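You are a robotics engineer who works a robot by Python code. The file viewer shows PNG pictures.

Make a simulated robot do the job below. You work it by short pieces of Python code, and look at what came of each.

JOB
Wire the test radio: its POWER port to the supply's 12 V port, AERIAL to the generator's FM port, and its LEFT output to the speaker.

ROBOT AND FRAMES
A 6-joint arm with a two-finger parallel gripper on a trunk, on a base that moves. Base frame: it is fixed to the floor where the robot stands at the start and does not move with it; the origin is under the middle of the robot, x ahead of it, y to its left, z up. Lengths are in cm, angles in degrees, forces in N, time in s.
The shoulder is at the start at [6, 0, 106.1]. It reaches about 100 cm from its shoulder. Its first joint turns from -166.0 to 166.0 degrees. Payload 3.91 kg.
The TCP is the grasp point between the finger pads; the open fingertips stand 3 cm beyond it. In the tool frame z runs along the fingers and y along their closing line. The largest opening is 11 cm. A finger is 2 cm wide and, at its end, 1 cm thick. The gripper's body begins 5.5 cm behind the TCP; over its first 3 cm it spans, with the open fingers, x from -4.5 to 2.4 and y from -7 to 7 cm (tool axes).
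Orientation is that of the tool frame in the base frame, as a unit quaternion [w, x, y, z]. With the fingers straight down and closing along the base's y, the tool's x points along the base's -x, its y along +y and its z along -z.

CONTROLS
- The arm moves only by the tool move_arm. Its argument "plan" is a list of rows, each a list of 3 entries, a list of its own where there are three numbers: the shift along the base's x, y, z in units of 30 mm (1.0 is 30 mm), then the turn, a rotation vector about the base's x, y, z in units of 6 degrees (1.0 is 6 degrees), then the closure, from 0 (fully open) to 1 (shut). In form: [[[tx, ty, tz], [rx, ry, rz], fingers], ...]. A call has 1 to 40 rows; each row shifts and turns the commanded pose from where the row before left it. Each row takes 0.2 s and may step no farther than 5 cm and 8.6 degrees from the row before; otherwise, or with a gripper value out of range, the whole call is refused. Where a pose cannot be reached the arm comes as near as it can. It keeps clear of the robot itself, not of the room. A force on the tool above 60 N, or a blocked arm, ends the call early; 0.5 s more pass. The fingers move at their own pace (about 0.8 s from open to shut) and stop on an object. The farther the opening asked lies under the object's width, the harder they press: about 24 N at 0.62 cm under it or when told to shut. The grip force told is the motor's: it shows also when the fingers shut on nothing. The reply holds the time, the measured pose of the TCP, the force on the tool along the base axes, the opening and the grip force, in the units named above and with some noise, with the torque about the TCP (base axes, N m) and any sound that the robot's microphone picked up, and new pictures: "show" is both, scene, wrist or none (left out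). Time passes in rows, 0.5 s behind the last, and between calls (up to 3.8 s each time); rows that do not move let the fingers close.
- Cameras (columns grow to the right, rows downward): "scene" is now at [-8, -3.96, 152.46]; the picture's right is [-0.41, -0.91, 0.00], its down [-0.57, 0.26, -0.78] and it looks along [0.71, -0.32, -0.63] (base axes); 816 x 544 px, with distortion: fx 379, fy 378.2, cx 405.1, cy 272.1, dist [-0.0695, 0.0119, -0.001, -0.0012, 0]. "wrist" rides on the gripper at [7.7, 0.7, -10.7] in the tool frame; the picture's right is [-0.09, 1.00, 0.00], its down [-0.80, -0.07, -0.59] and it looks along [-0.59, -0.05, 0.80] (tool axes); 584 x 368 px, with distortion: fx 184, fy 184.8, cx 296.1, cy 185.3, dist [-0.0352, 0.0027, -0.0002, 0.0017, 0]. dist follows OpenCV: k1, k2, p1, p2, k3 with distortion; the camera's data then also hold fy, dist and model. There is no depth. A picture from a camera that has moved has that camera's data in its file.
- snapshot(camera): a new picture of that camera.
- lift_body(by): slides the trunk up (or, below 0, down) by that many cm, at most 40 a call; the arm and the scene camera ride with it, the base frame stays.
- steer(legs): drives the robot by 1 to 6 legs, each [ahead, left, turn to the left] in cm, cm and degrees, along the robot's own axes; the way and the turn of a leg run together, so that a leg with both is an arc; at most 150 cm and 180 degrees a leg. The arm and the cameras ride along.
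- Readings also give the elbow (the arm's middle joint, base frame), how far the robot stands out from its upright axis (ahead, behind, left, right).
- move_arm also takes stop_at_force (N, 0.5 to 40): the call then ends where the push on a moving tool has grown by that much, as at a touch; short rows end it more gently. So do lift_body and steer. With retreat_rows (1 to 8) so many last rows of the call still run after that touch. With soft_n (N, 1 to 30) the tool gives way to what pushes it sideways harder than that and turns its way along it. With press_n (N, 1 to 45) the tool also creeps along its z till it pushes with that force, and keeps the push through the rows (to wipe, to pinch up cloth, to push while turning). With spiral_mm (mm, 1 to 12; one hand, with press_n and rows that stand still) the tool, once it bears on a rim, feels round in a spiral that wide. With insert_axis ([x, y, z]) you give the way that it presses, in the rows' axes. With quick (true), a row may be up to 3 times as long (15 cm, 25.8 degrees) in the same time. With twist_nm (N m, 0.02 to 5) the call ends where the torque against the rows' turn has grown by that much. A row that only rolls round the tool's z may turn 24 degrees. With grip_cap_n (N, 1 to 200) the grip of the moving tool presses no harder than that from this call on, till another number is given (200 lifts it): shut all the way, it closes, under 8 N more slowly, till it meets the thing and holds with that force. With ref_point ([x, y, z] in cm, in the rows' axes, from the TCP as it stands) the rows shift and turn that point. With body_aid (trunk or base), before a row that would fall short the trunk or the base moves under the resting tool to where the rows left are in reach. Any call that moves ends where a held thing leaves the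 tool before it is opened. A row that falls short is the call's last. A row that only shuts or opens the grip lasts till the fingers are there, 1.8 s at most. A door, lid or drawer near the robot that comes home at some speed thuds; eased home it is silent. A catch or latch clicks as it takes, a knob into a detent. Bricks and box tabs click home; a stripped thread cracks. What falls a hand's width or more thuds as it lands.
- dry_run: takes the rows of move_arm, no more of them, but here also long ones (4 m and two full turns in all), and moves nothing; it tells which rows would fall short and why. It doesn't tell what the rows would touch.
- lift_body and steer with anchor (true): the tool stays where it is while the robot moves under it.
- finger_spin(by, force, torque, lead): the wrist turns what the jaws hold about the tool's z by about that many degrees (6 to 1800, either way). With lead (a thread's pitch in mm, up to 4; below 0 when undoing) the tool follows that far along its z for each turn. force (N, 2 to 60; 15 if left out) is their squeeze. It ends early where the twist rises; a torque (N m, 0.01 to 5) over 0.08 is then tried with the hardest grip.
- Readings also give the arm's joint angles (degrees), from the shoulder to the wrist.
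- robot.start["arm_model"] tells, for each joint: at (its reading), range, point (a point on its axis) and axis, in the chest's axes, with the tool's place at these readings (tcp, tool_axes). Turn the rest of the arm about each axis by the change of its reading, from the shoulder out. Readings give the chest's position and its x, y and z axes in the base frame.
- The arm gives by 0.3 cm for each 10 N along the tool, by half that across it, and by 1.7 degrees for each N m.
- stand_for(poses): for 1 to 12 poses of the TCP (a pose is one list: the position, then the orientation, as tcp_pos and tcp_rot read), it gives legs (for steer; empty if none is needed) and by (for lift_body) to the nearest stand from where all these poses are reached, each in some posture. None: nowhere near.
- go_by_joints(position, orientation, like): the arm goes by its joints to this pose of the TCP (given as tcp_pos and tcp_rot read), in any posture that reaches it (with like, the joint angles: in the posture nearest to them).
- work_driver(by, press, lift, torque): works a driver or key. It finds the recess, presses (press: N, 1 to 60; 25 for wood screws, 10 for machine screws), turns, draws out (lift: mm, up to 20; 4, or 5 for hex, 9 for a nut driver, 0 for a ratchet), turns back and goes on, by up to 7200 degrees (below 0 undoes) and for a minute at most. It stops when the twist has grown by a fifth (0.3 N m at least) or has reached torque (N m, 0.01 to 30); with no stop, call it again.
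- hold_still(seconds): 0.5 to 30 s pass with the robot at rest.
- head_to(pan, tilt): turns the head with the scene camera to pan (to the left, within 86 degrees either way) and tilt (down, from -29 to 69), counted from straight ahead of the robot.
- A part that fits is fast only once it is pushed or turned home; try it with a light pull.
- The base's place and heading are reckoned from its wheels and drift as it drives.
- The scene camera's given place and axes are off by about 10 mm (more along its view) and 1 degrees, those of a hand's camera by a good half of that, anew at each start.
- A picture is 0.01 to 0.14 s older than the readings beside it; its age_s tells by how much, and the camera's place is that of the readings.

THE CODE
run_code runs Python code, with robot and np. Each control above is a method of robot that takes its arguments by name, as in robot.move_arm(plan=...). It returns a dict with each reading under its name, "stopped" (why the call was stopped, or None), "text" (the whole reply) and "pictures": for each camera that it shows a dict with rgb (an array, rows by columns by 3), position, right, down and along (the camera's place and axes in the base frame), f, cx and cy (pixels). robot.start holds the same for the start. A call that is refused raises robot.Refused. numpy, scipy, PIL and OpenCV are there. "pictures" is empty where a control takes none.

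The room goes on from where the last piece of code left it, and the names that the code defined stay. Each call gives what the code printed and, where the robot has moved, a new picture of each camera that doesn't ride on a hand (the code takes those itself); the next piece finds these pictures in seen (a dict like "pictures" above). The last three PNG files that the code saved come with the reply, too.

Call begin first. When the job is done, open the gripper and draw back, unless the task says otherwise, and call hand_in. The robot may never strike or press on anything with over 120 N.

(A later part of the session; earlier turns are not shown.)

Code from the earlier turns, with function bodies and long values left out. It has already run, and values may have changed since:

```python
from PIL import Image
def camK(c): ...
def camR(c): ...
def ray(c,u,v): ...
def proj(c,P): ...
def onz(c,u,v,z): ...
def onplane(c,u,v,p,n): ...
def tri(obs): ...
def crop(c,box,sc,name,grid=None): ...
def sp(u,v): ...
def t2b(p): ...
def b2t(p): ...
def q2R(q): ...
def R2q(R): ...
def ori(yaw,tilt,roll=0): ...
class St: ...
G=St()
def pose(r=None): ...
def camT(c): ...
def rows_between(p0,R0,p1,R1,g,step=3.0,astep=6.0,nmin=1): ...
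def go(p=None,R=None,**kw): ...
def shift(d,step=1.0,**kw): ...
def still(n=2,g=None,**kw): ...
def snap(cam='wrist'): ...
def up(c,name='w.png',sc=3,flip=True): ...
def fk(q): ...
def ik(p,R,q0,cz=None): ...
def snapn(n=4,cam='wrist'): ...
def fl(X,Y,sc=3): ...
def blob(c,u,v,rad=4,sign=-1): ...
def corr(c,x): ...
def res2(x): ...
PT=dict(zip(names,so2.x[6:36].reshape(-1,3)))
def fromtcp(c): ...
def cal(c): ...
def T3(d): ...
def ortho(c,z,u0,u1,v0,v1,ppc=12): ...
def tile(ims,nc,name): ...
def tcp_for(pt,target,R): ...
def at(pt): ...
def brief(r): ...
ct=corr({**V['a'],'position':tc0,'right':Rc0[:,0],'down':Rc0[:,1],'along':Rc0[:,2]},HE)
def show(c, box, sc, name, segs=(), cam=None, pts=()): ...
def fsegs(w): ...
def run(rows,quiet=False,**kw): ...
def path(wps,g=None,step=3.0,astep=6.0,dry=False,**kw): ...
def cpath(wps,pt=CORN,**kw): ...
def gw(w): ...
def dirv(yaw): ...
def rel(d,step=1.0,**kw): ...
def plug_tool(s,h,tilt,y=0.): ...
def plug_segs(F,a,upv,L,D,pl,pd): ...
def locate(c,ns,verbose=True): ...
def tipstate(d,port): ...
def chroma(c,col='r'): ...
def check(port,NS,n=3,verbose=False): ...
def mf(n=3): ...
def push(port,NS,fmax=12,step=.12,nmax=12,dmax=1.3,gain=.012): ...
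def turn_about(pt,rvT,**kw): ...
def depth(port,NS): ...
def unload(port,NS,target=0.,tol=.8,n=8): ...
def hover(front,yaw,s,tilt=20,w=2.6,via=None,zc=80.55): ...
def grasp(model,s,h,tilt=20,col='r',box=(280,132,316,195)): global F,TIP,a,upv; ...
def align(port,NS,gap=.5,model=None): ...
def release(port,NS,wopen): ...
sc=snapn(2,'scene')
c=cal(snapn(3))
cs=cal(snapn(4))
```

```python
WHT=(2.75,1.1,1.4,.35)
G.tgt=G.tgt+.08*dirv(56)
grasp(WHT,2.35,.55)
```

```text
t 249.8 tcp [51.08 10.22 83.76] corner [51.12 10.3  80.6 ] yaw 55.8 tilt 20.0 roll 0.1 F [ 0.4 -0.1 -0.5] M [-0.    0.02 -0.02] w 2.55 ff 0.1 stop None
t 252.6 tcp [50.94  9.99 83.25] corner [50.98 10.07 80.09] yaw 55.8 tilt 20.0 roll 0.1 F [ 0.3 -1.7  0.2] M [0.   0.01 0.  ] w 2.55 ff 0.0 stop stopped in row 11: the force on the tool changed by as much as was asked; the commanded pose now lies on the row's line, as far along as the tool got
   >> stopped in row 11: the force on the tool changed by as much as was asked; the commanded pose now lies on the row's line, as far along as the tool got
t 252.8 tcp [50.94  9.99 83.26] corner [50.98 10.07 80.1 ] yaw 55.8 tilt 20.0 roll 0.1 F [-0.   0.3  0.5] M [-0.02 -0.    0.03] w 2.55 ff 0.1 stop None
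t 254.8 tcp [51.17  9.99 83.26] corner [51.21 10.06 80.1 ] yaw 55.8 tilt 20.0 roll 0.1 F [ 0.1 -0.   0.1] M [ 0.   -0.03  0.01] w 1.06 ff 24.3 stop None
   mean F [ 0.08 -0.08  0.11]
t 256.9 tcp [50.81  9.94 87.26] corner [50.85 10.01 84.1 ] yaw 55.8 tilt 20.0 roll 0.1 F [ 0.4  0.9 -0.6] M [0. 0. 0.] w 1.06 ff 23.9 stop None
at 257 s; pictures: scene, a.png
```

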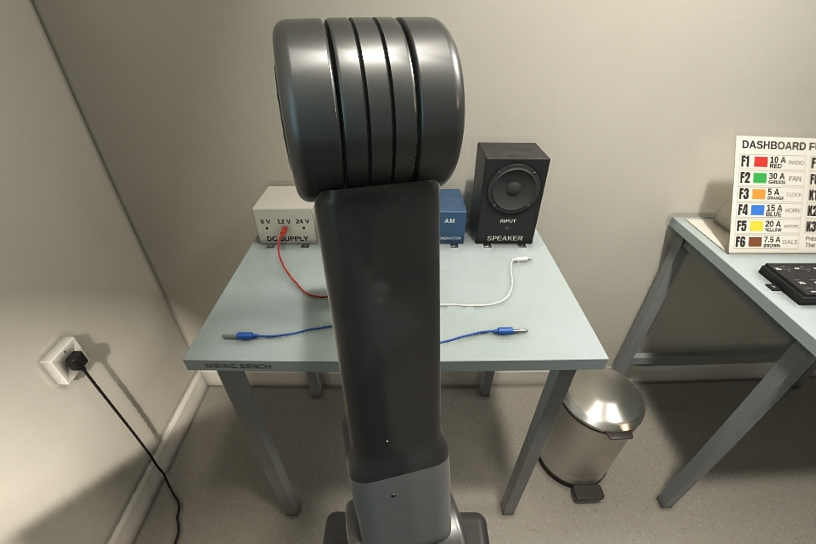

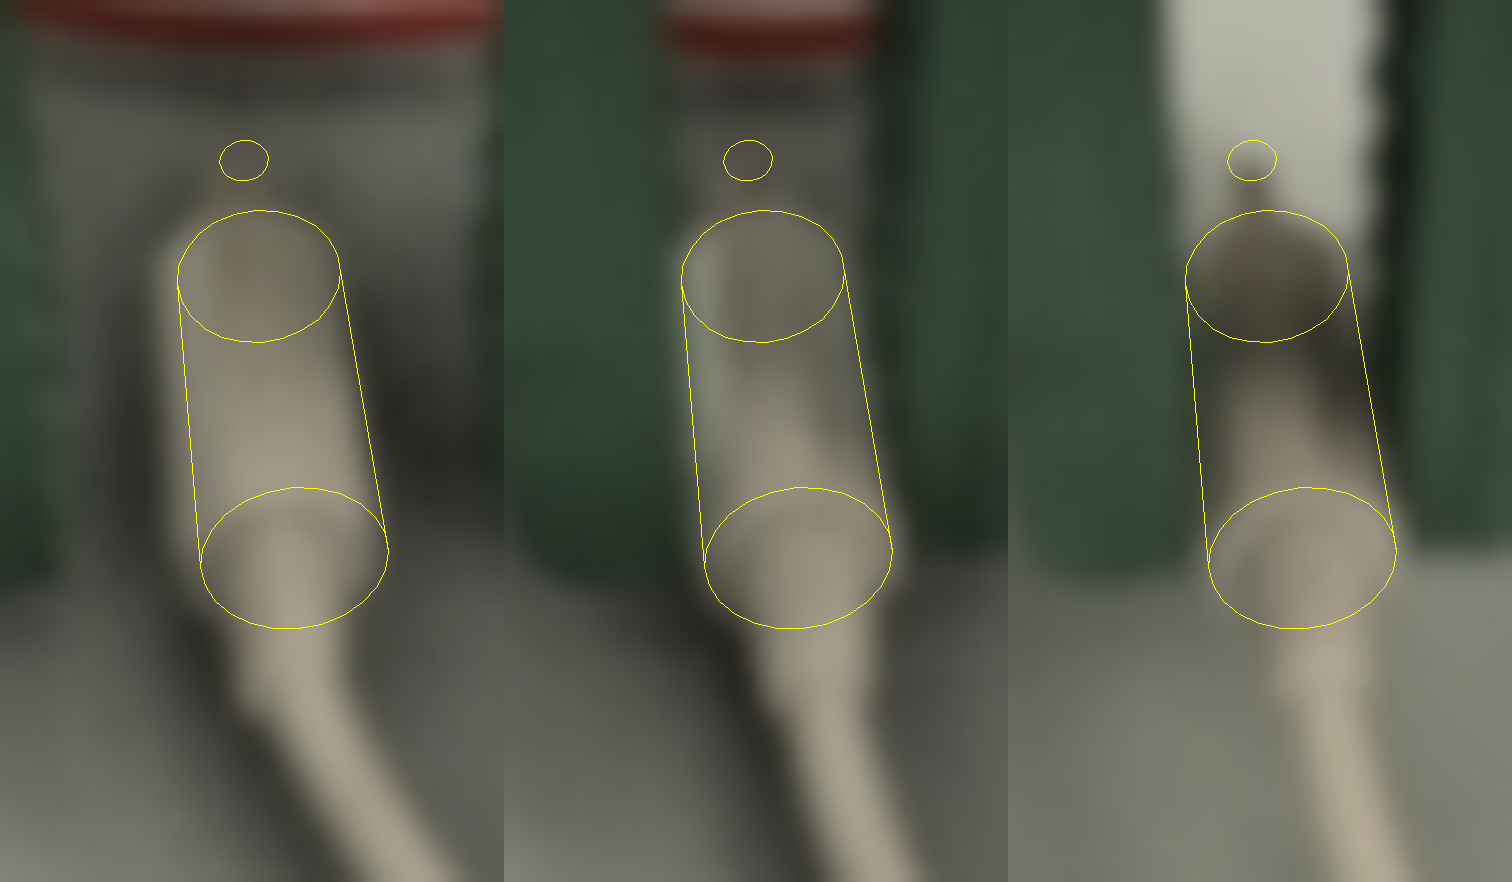

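```python
t_=G.tilt
F,a,upv=plug_tool(2.3,.55,t_,y=.06); TIP=F+a*WHT[2]
cpath([([55,9,86.5],ori(25,t_)),([61,10,86.5],ori(0,t_))],step=1.5,astep=5)
R=ori(0,t_)
go(tcp_for(TIP,PT['AER']+[-3.5,0,0],R),R,step=1.5,astep=5)
c=cal(snapn(3)); up(c)
```

```text
t 260.2 tcp [61.15 10.03 89.63] corner [61.23 10.02 86.47] yaw 0.1 tilt 19.9 roll -0.1 F [ 0.4  0.3 -0.3] M [-0.   -0.01  0.02] w 1.06 ff 23.8 stop None
t 261.7 tcp [67.7  12.92 87.67] corner [67.78 12.92 84.51] yaw 0.2 tilt 19.9 roll 0.0 F [-0.7 -0.8 -0.4] M [ 0.01 -0.   -0.03] w 1.06 ff 24.1 stop None
at 262 s; pictures: scene, w.png
```

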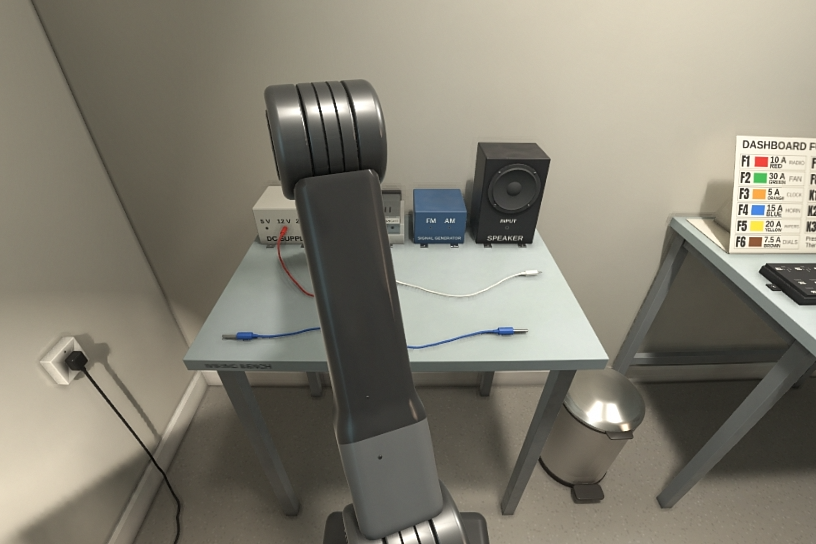

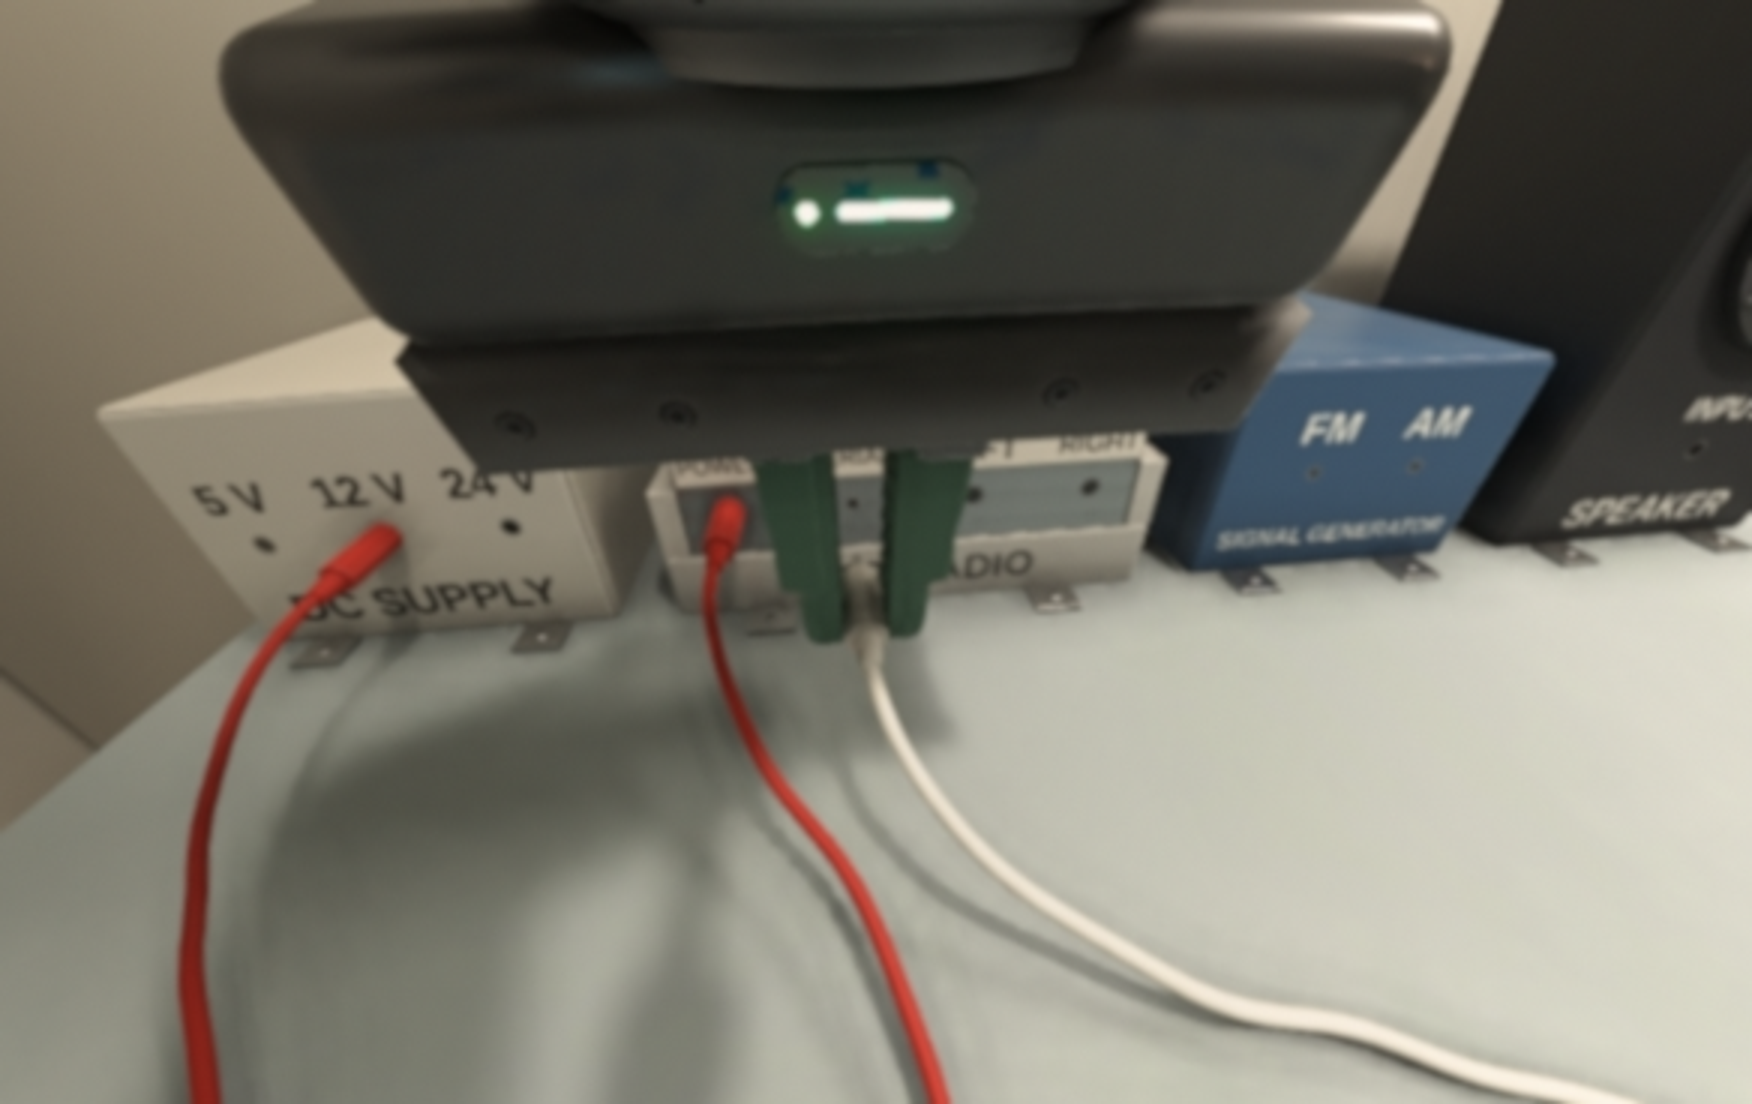

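```python
NS=['5V','24V','RIGHT','FM','AM']
def align(port,NS,gap=.5,model=None):
    e=check(port,NS,verbose=True)
    rel((np.array([-gap-.8,0,0])-e)*[1,.8,.8],step=.7,quiet=True); e=check(port,NS)
    rel((np.array([-gap,0,0])-e)*[1,.6,.6],step=.3,quiet=True); e=check(port,NS,verbose=True)
    for i in range(3):
        if np.hypot(*e[1:])<=.045: break
        rel([.05,-e[1]*.6,-e[2]*.6],step=.3,quiet=True); e=check(port,NS)
    tile([show(G.d,(240,120,350,220),10,None,pts=[PT[n] for n in PT],cam=G.d),show(G.d,(280,130,316,205),13,None,plug_segs(F,a,upv,*model),ct)],2,None) if False else None
    A=show(G.d,(240,120,350,220),10,None,pts=[PT[n] for n in PT],cam=G.d);B=show(G.d,(280,130,316,205),13,None,plug_segs(F,a,upv,*model),ct)
    M=Image.new('RGB',(A.width+B.width,A.height)); M.paste(A,(0,0)); M.paste(B,(A.width,0)); M.save('a.png')
    return e
e=align('AER',NS,model=WHT)
rel([.45-e[0],0,0],step=.06,stop_at_force=4)
e=check('AER',NS); print(mf())
```

```text
fit [ 0.02 -0.01 -0.09  0.    0.05 -0.1 ] {'5V': [0.0, 0.0], '24V': [-0.0, -0.0], 'RIGHT': [-0.0, -0.0], 'FM': [0.1, 0.0], 'AM': [-0.0, 0.0]}
tip-port [-3.39  0.08 -0.04] axis yaw 0.4 pitch -0.1
tip-port [-1.2   0.04 -0.07] axis yaw 0.4 pitch -0.2
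fit [ 0.1   0.04  0.04 -0.04 -0.07  0.14] {'5V': [0.1, -0.1], '24V': [-0.2, 0.1], 'RIGHT': [0.1, 0.2], 'FM': [0.8, 0.0], 'AM': [-3.8, -0.2]}
tip-port [-0.6  -0.04 -0.04] axis yaw 0.2 pitch -0.1
tip-port [-0.49  0.02 -0.06] axis yaw 0.4 pitch -0.1
tip-port [-0.45  0.06  0.01] axis yaw 0.4 pitch -0.1
tip-port [-0.48 -0.05  0.03] axis yaw 0.4 pitch -0.1
t 273.0 tcp [71.23 12.75 87.79] corner [71.31 12.75 84.63] yaw 0.5 tilt 19.8 roll -0.1 F [-1.3  1.7 -0.8] M [0.05 0.03 0.04] w 1.06 ff 24.0 stop stopped in row 16: the force on the tool changed by as much as was asked; the commanded pose now lies on the row's line, as far along as the tool got
   >> stopped in row 16: the force on the tool changed by as much as was asked; the commanded pose now lies on the row's line, as far along as the tool got
tip-port [ 0.24 -0.08  0.03] axis yaw 0.4 pitch -0.2
[-1.     1.297 -1.14 ]
at 274 s; pictures: scene, a.png
```

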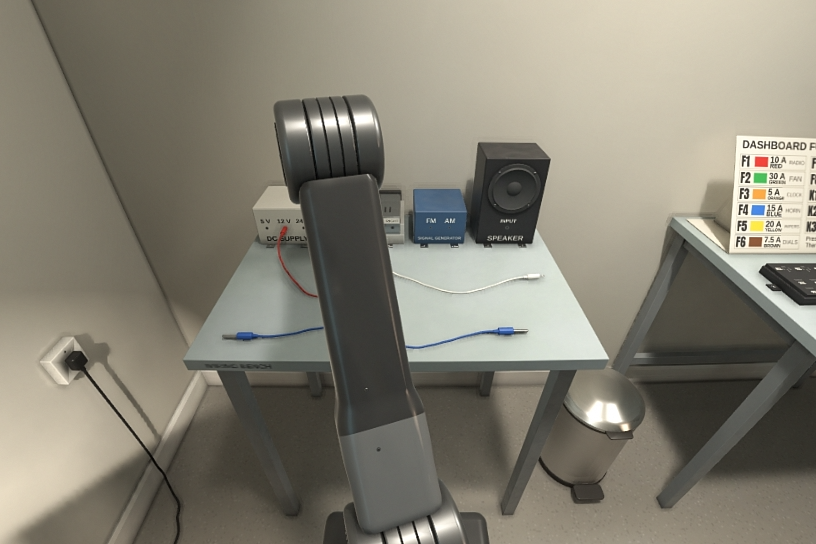

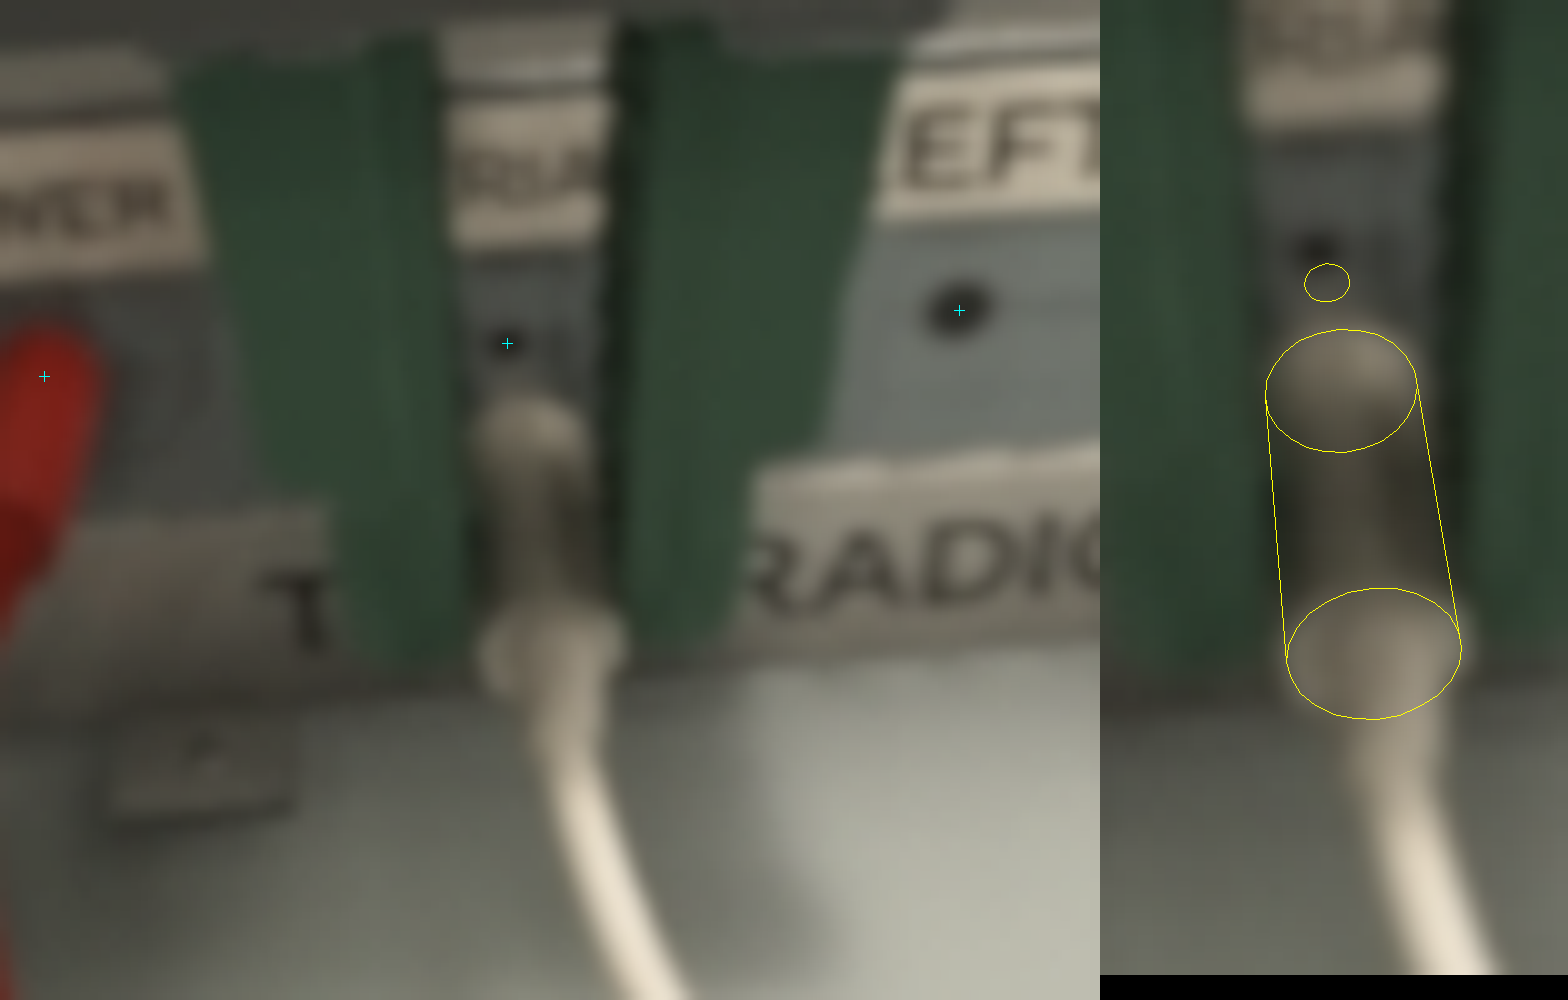

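```python
NS=['5V','24V','RIGHT','FM']
rel([0,.08,-.03],quiet=True)
e=push('AER',NS,fmax=8,step=.13,nmax=8,dmax=1.7)
```

```text
F [-1.   1.1 -0.9] tip [ 0.31  0.01 -0.01] w 1.06
F [-1.9  1.7 -0.6] tip [ 0.42  0.   -0.02] w 1.06
F [-2.  -0.4 -0.3] tip [ 0.46  0.   -0.02] w 1.06
F [-3.8 -1.6 -0.2] tip [ 0.55  0.02 -0.02] w 1.06
F [-2.6 -1.6 -0.3] tip [ 0.71  0.01 -0.02] w 1.06
F [-3.5  0.4 -0.4] tip [ 0.83  0.   -0.02] w 1.06
F [-5.7 -1.1  0.1] tip [ 0.91  0.   -0.03] w 1.06
F [-7.8 -0.1  0.4] tip [ 0.98  0.   -0.03] w 1.06
at 284 s; pictures: scene
```

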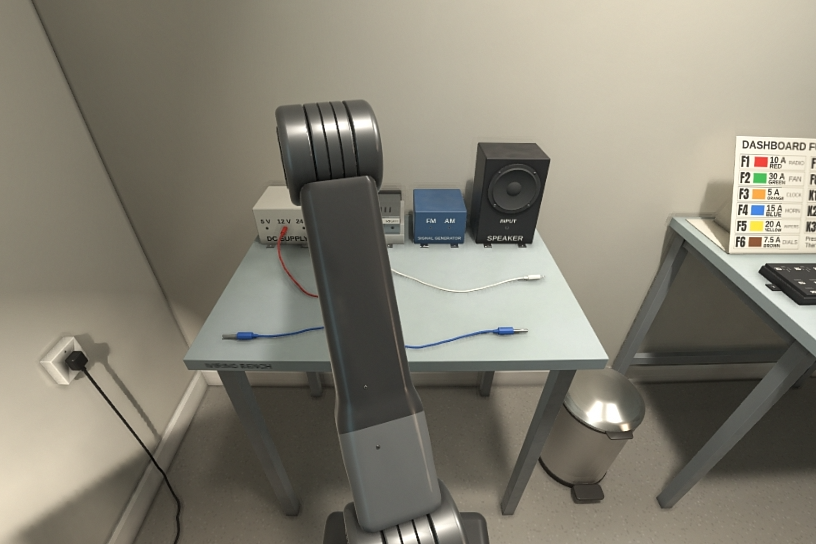

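```python
turn_about(TIP,[0,-.5,0],quiet=True)
e=push('AER',NS,fmax=15.5,step=.13,nmax=12,dmax=1.7); brief(G.last)
```

```text
F [-9.2  0.7  0. ] tip [ 1.06 -0.   -0.03] w 1.06
F [-11.2   0.5   0.2] tip [ 1.09 -0.01 -0.02] w 1.06
F [-8.9  0.3 -0.4] tip [ 1.33 -0.   -0.03] w 1.06
   >> ['heard: snap']
F [-9.   0.7 -0.6] tip [ 1.47  0.   -0.03] w 1.06
F [-11.5   0.4  -0.7] tip [ 1.5  -0.   -0.03] w 1.06
F [-14.8   0.4  -0.6] tip [ 1.51 -0.   -0.04] w 1.06
F [-19.7  -1.2   1.3] tip [ 1.5  -0.   -0.04] w 1.06
t 291.5 tcp [72.56 12.81 87.67] corner [72.61 12.81 84.51] yaw 0.2 tilt 19.3 roll -0.0 F [-19.9  -0.2   1.8] M [-0.03  0.41 -0.05] w 1.06 ff 24.2 stop None
   mean F [-19.65  -1.17   1.29]
at 292 s; pictures: scene
```

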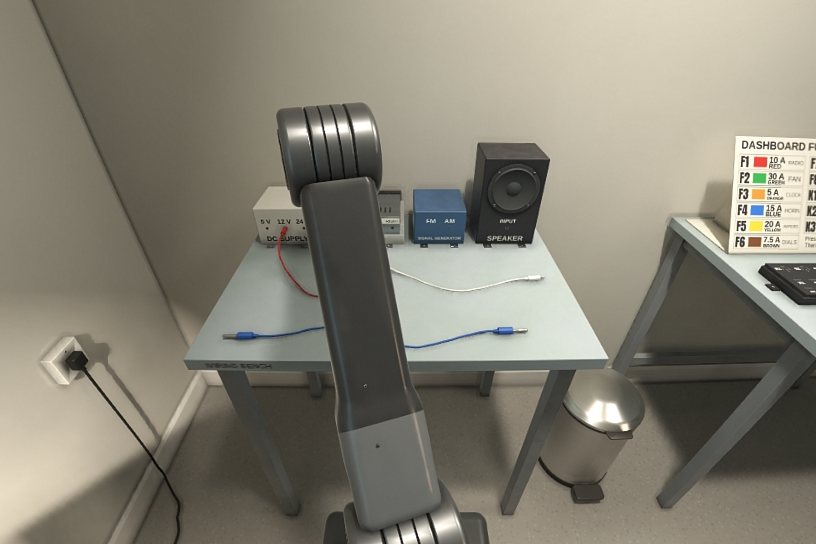

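```python
release('AER',NS,2.2)
cpath([([60,-10,93],ori(0,15)),([62,-27,88],ori(0,15))])
c=cal(snapn(3)); ortho(c,80.55,52,68,-37,-15,60).save('a.png'); up(c,sc=2)
```

```text
F [-20.   -1.5   1.4] tip [ 1.5  -0.   -0.04]
F [-10.1   0.3   1.1] tip [ 1.5  -0.   -0.04]
F [-4.5  1.   1.6] tip [ 1.51 -0.   -0.04]
F [-0.   1.7 -0.1] tip [ 1.5   0.   -0.03]
F [ 3.8  0.1 -2.1] tip [ 1.5  -0.   -0.03]
F [ 1.1 -1.3 -3. ] tip [ 1.5   0.01 -0.03]
F [-2.9 -2.1 -3.1] tip [ 1.51  0.01 -0.04]
t 300.8 tcp [72.51 12.85 87.68] corner [72.59 12.83 84.52] yaw 0.2 tilt 20.0 roll -0.3 F [-0.9  0.4  0.2] M [-0.05  0.03 -0.01] w 2.18 ff 0.0 stop None
   mean F [-0.01 -0.03 -0.21]
t 302.3 tcp [71.85 12.76 90.19] corner [71.96 12.75 87.03] yaw 0.1 tilt 20.4 roll -0.2 F [ 0.2 -0.2  0.3] M [ 0.02 -0.04  0.03] w 2.18 ff 0.1 stop None
t 303.6 tcp [67.01 12.82 96.2 ] corner [67.12 12.81 93.04] yaw 0.0 tilt 20.6 roll -0.3 F [ 0.4  0.1 -0.4] M [0.01 0.02 0.04] w 2.18 ff 0.0 stop None
t 307.5 tcp [ 62.47 -26.98  91.15] corner [ 62.29 -26.97  87.99] yaw 0.2 tilt 15.2 roll 0.2 F [ 0.4  0.4 -0.2] M [0.01 0.   0.01] w 2.18 ff 0.1 stop None
at 308 s; pictures: scene, a.png, w.png
```

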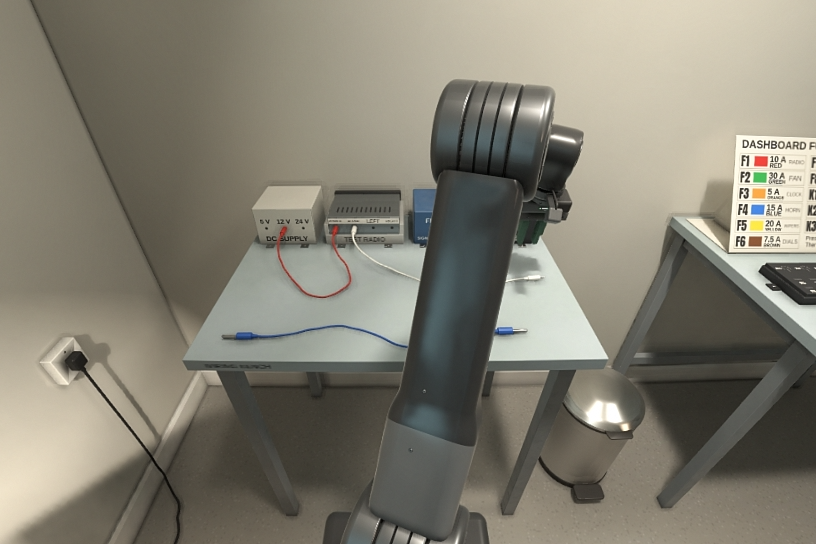

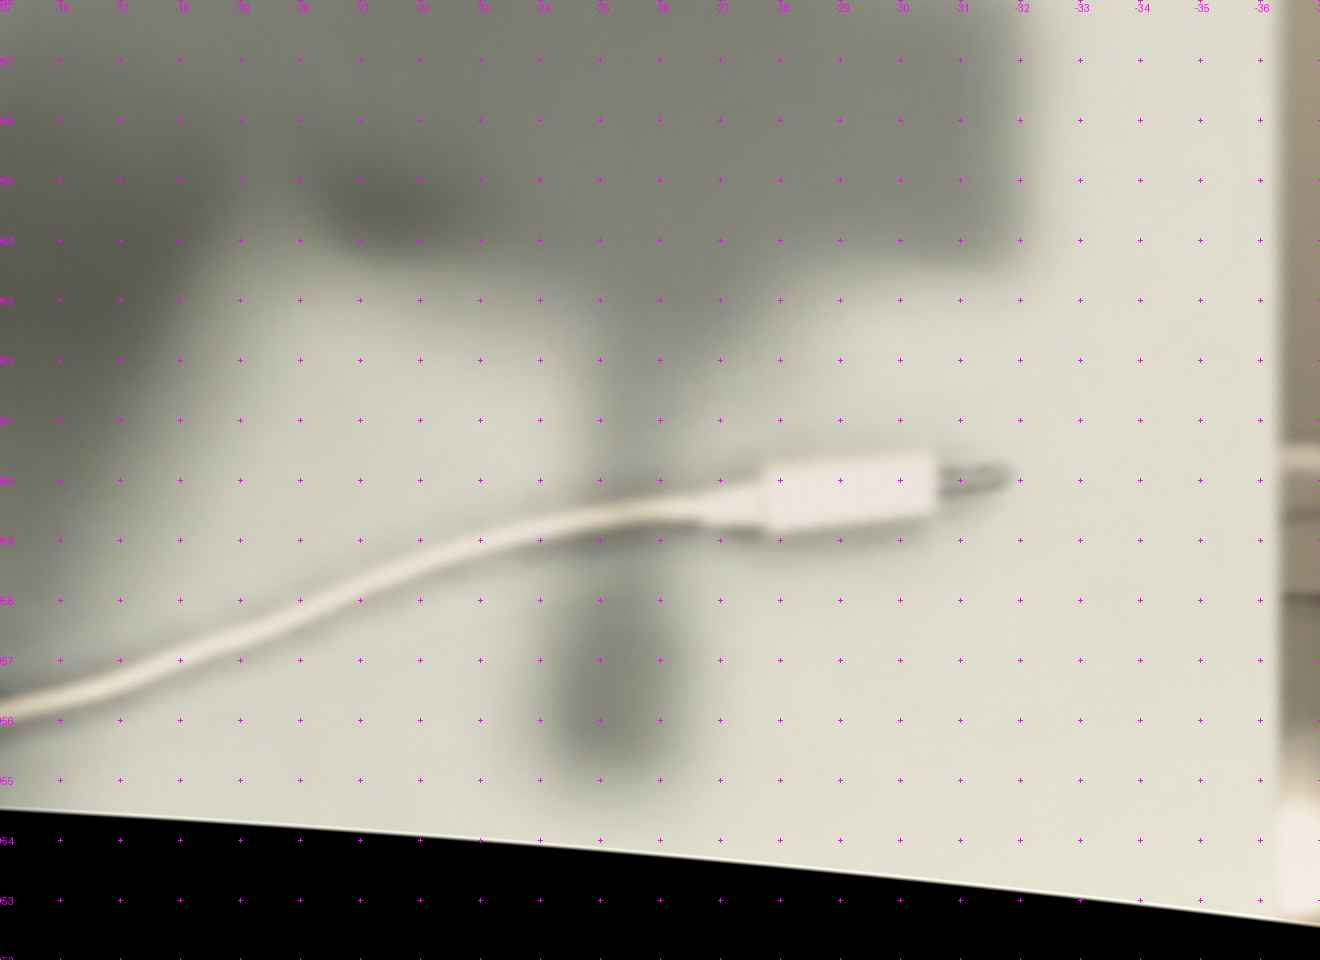

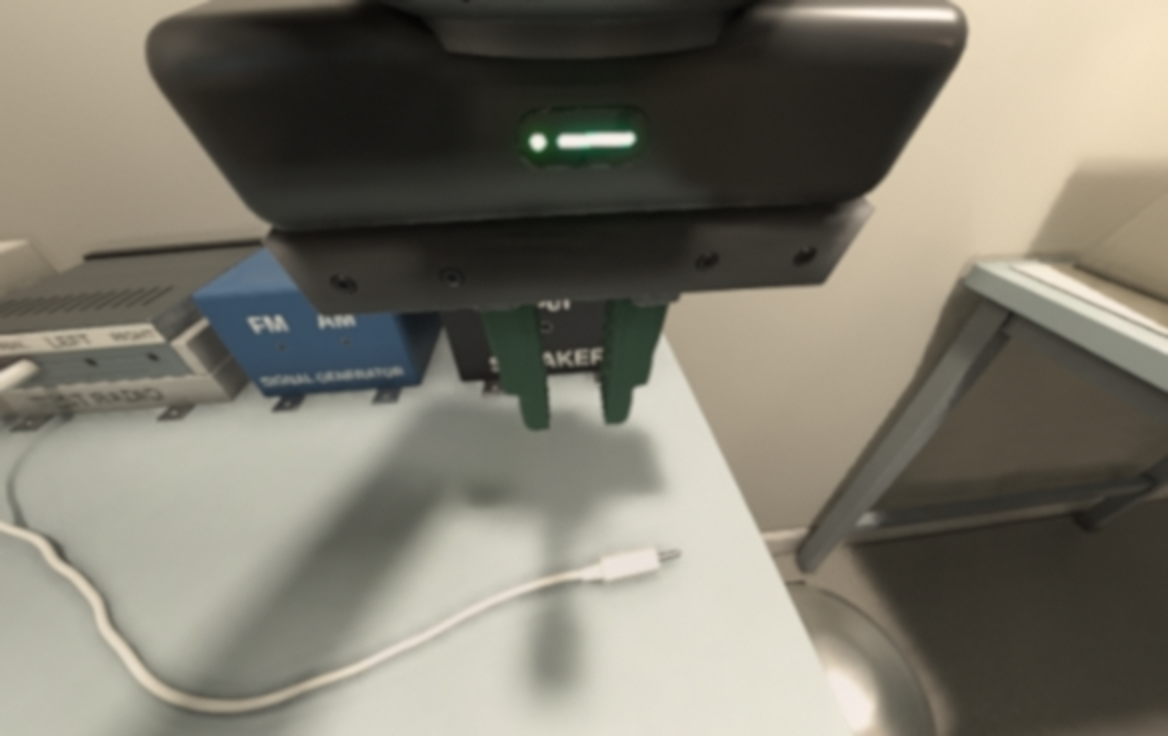

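```python
hover([59.97,-30.55],-84,2.35,via=[58,-26,89]);
```

```text
t 311.8 tcp [ 58.03 -25.91  92.18] corner [ 58.05 -26.01  89.02] yaw -84.0 tilt 20.3 roll 0.0 F [-0.2 -0.4  0. ] M [-0.01 -0.    0.02] w 2.58 ff 0.1 stop None
t 312.6 tcp [ 59.7  -28.31  91.06] corner [ 59.71 -28.41  87.9 ] yaw -83.9 tilt 20.2 roll -0.1 F [ 0.5 -0.8 -0.9] M [0.04 0.03 0.  ] w 2.58 ff 0.1 stop None
t 315.0 tcp [ 59.65 -28.05  86.18] corner [ 59.65 -28.15  83.02] yaw -83.9 tilt 20.2 roll -0.1 F [0.1 0.6 0.8] M [0.   0.   0.01] w 2.58 ff 0.1 stop None
[15.2, 39.6, 0.0, 70.5, -21.2, 63.8, 76.8]
at 315 s; pictures: scene, a.png
```

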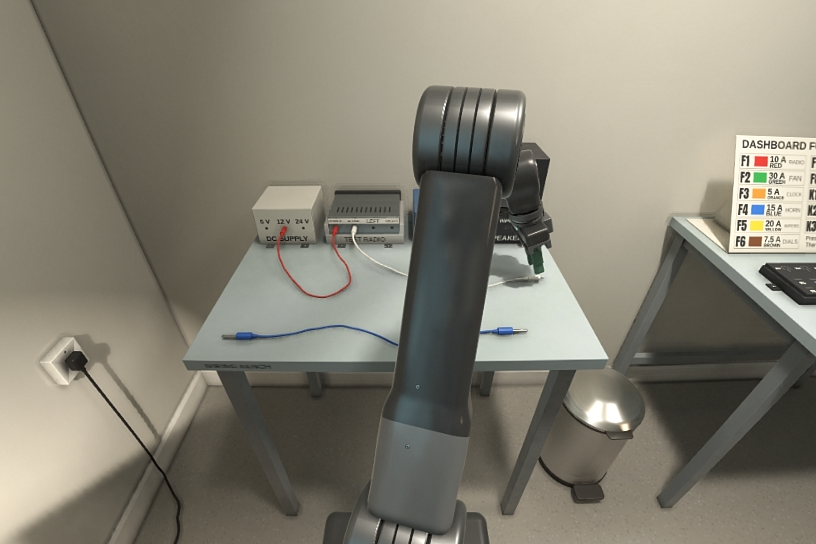

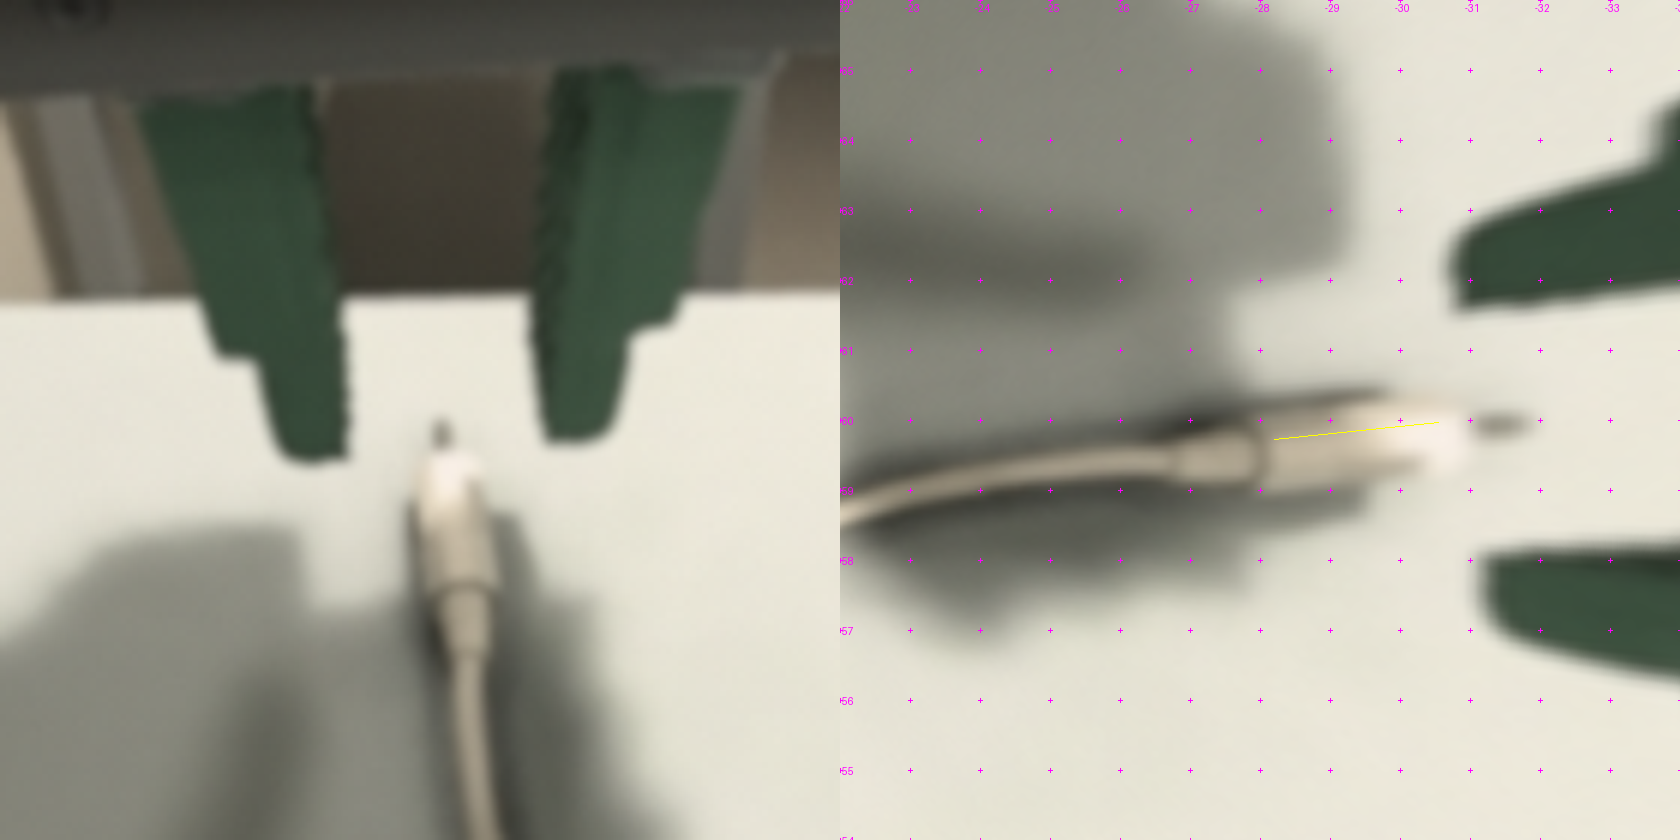

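```python
G.tgt=G.tgt+[-.17,.1,0]
WHT=(2.75,1.1,1.35,.35)
grasp(WHT,2.35,.55)
```

```text
t 316.8 tcp [ 59.45 -27.91  84.07] corner [ 59.46 -28.01  80.91] yaw -83.9 tilt 20.2 roll -0.1 F [ 0.  -0.5  0.3] M [-0.01 -0.    0.03] w 2.58 ff 0.0 stop None
t 319.9 tcp [ 59.56 -27.96  83.2 ] corner [ 59.58 -28.06  80.04] yaw -84.5 tilt 20.3 roll 0.3 F [0.4 0.5 0.2] M [0.04 0.01 0.  ] w 2.58 ff 0.0 stop stopped in row 13: the force on the tool changed by as much as was asked; the commanded pose now lies on the row's line, as far along as the tool got
   >> stopped in row 13: the force on the tool changed by as much as was asked; the commanded pose now lies on the row's line, as far along as the tool got
t 320.1 tcp [ 59.55 -27.97  83.2 ] corner [ 59.58 -28.07  80.04] yaw -84.5 tilt 20.3 roll 0.3 F [-0.3  1.2  0.1] M [-0.01 -0.03 -0.01] w 2.58 ff 0.1 stop None
t 322.1 tcp [ 59.54 -28.01  83.22] corner [ 59.56 -28.12  80.06] yaw -84.5 tilt 20.4 roll 0.2 F [ 0.   0.  -0.7] M [0.   0.01 0.02] w 1.07 ff 24.4 stop None
   mean F [-0.11 -0.01 -0.13]
t 324.3 tcp [ 59.47 -28.16  87.13] corner [ 59.5  -28.27  83.97] yaw -84.3 tilt 20.4 roll 0.5 F [-0.7  0.4 -0.3] M [-0.04  0.    0.01] w 1.07 ff 24.1 stop None
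at 325 s; pictures: scene, a.png
```

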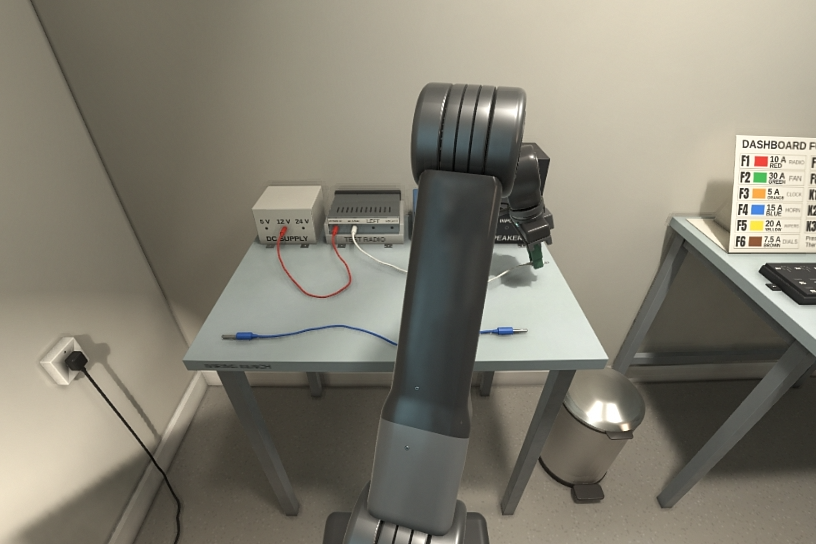

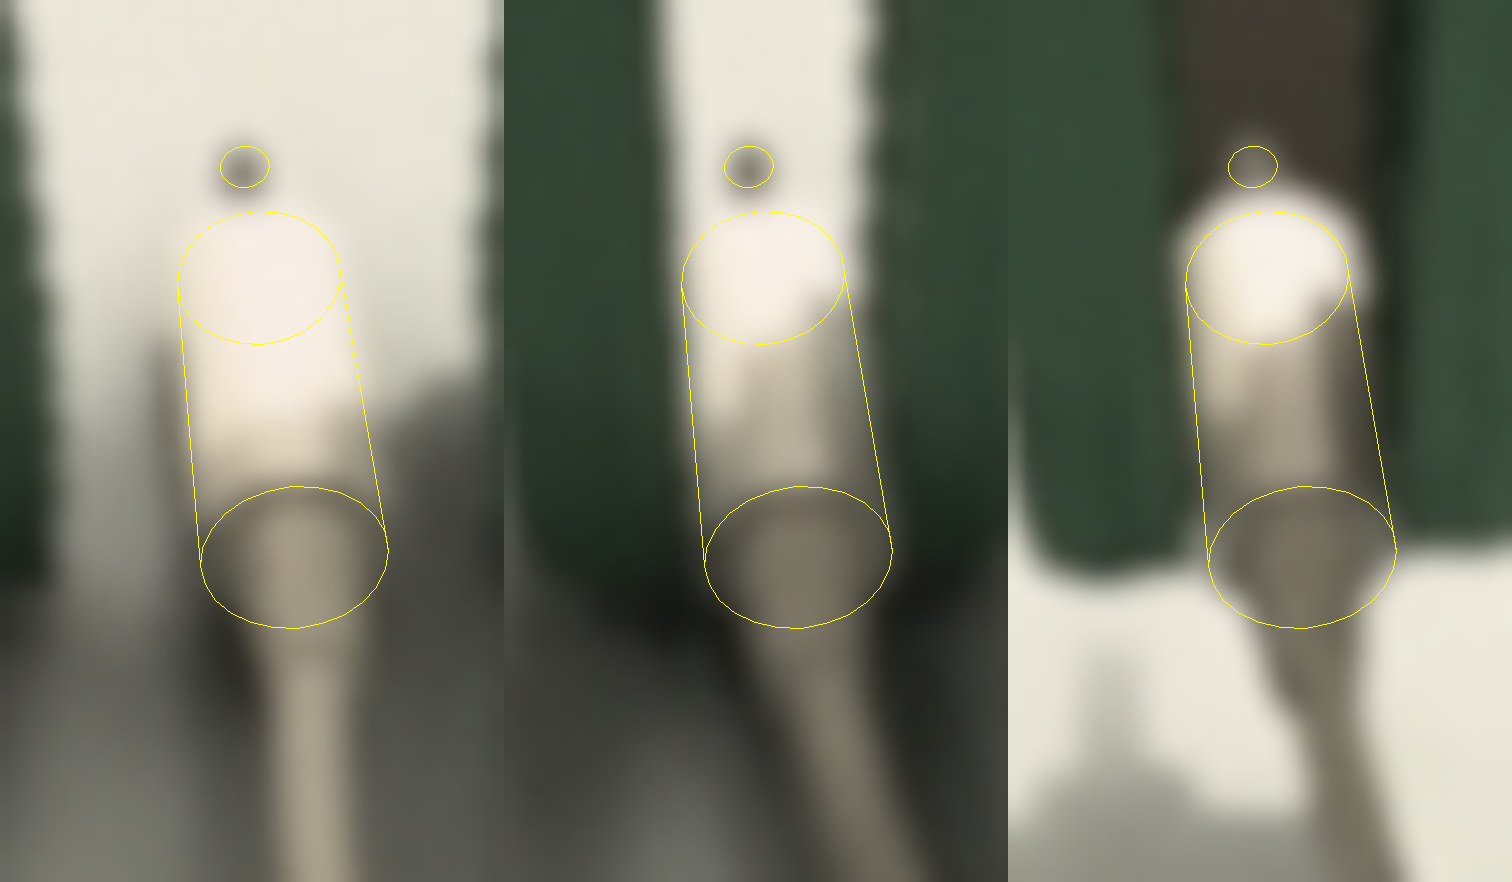

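```python
t_=G.tilt
F,a,upv=plug_tool(2.4,.55,t_,y=.06); TIP=F+a*WHT[2]
cpath([([63,-22,84.5],ori(-58,t_)),([65.5,-14,84.5],ori(-28,t_))],step=1.5,astep=5)
R=ori(0,t_)
go(tcp_for(TIP,PT['FM']+[-3.5,0,0],R),R,step=1.5,astep=5)
c=cal(snapn(3)); up(c)
```

```text
t 328.4 tcp [ 65.28 -14.    87.71] corner [ 65.35 -14.05  84.55] yaw -27.8 tilt 20.0 roll -0.3 F [-0.3 -0.4  0. ] M [ 0.   -0.01  0.  ] w 1.07 ff 23.2 stop None
t 330.0 tcp [67.51 -6.12 87.69] corner [67.6  -6.1  84.53] yaw 0.5 tilt 20.0 roll 0.4 F [0.9 0.2 0.2] M [ 0.03 -0.03 -0.01] w 1.07 ff 24.4 stop None
at 331 s; pictures: scene, w.png
```

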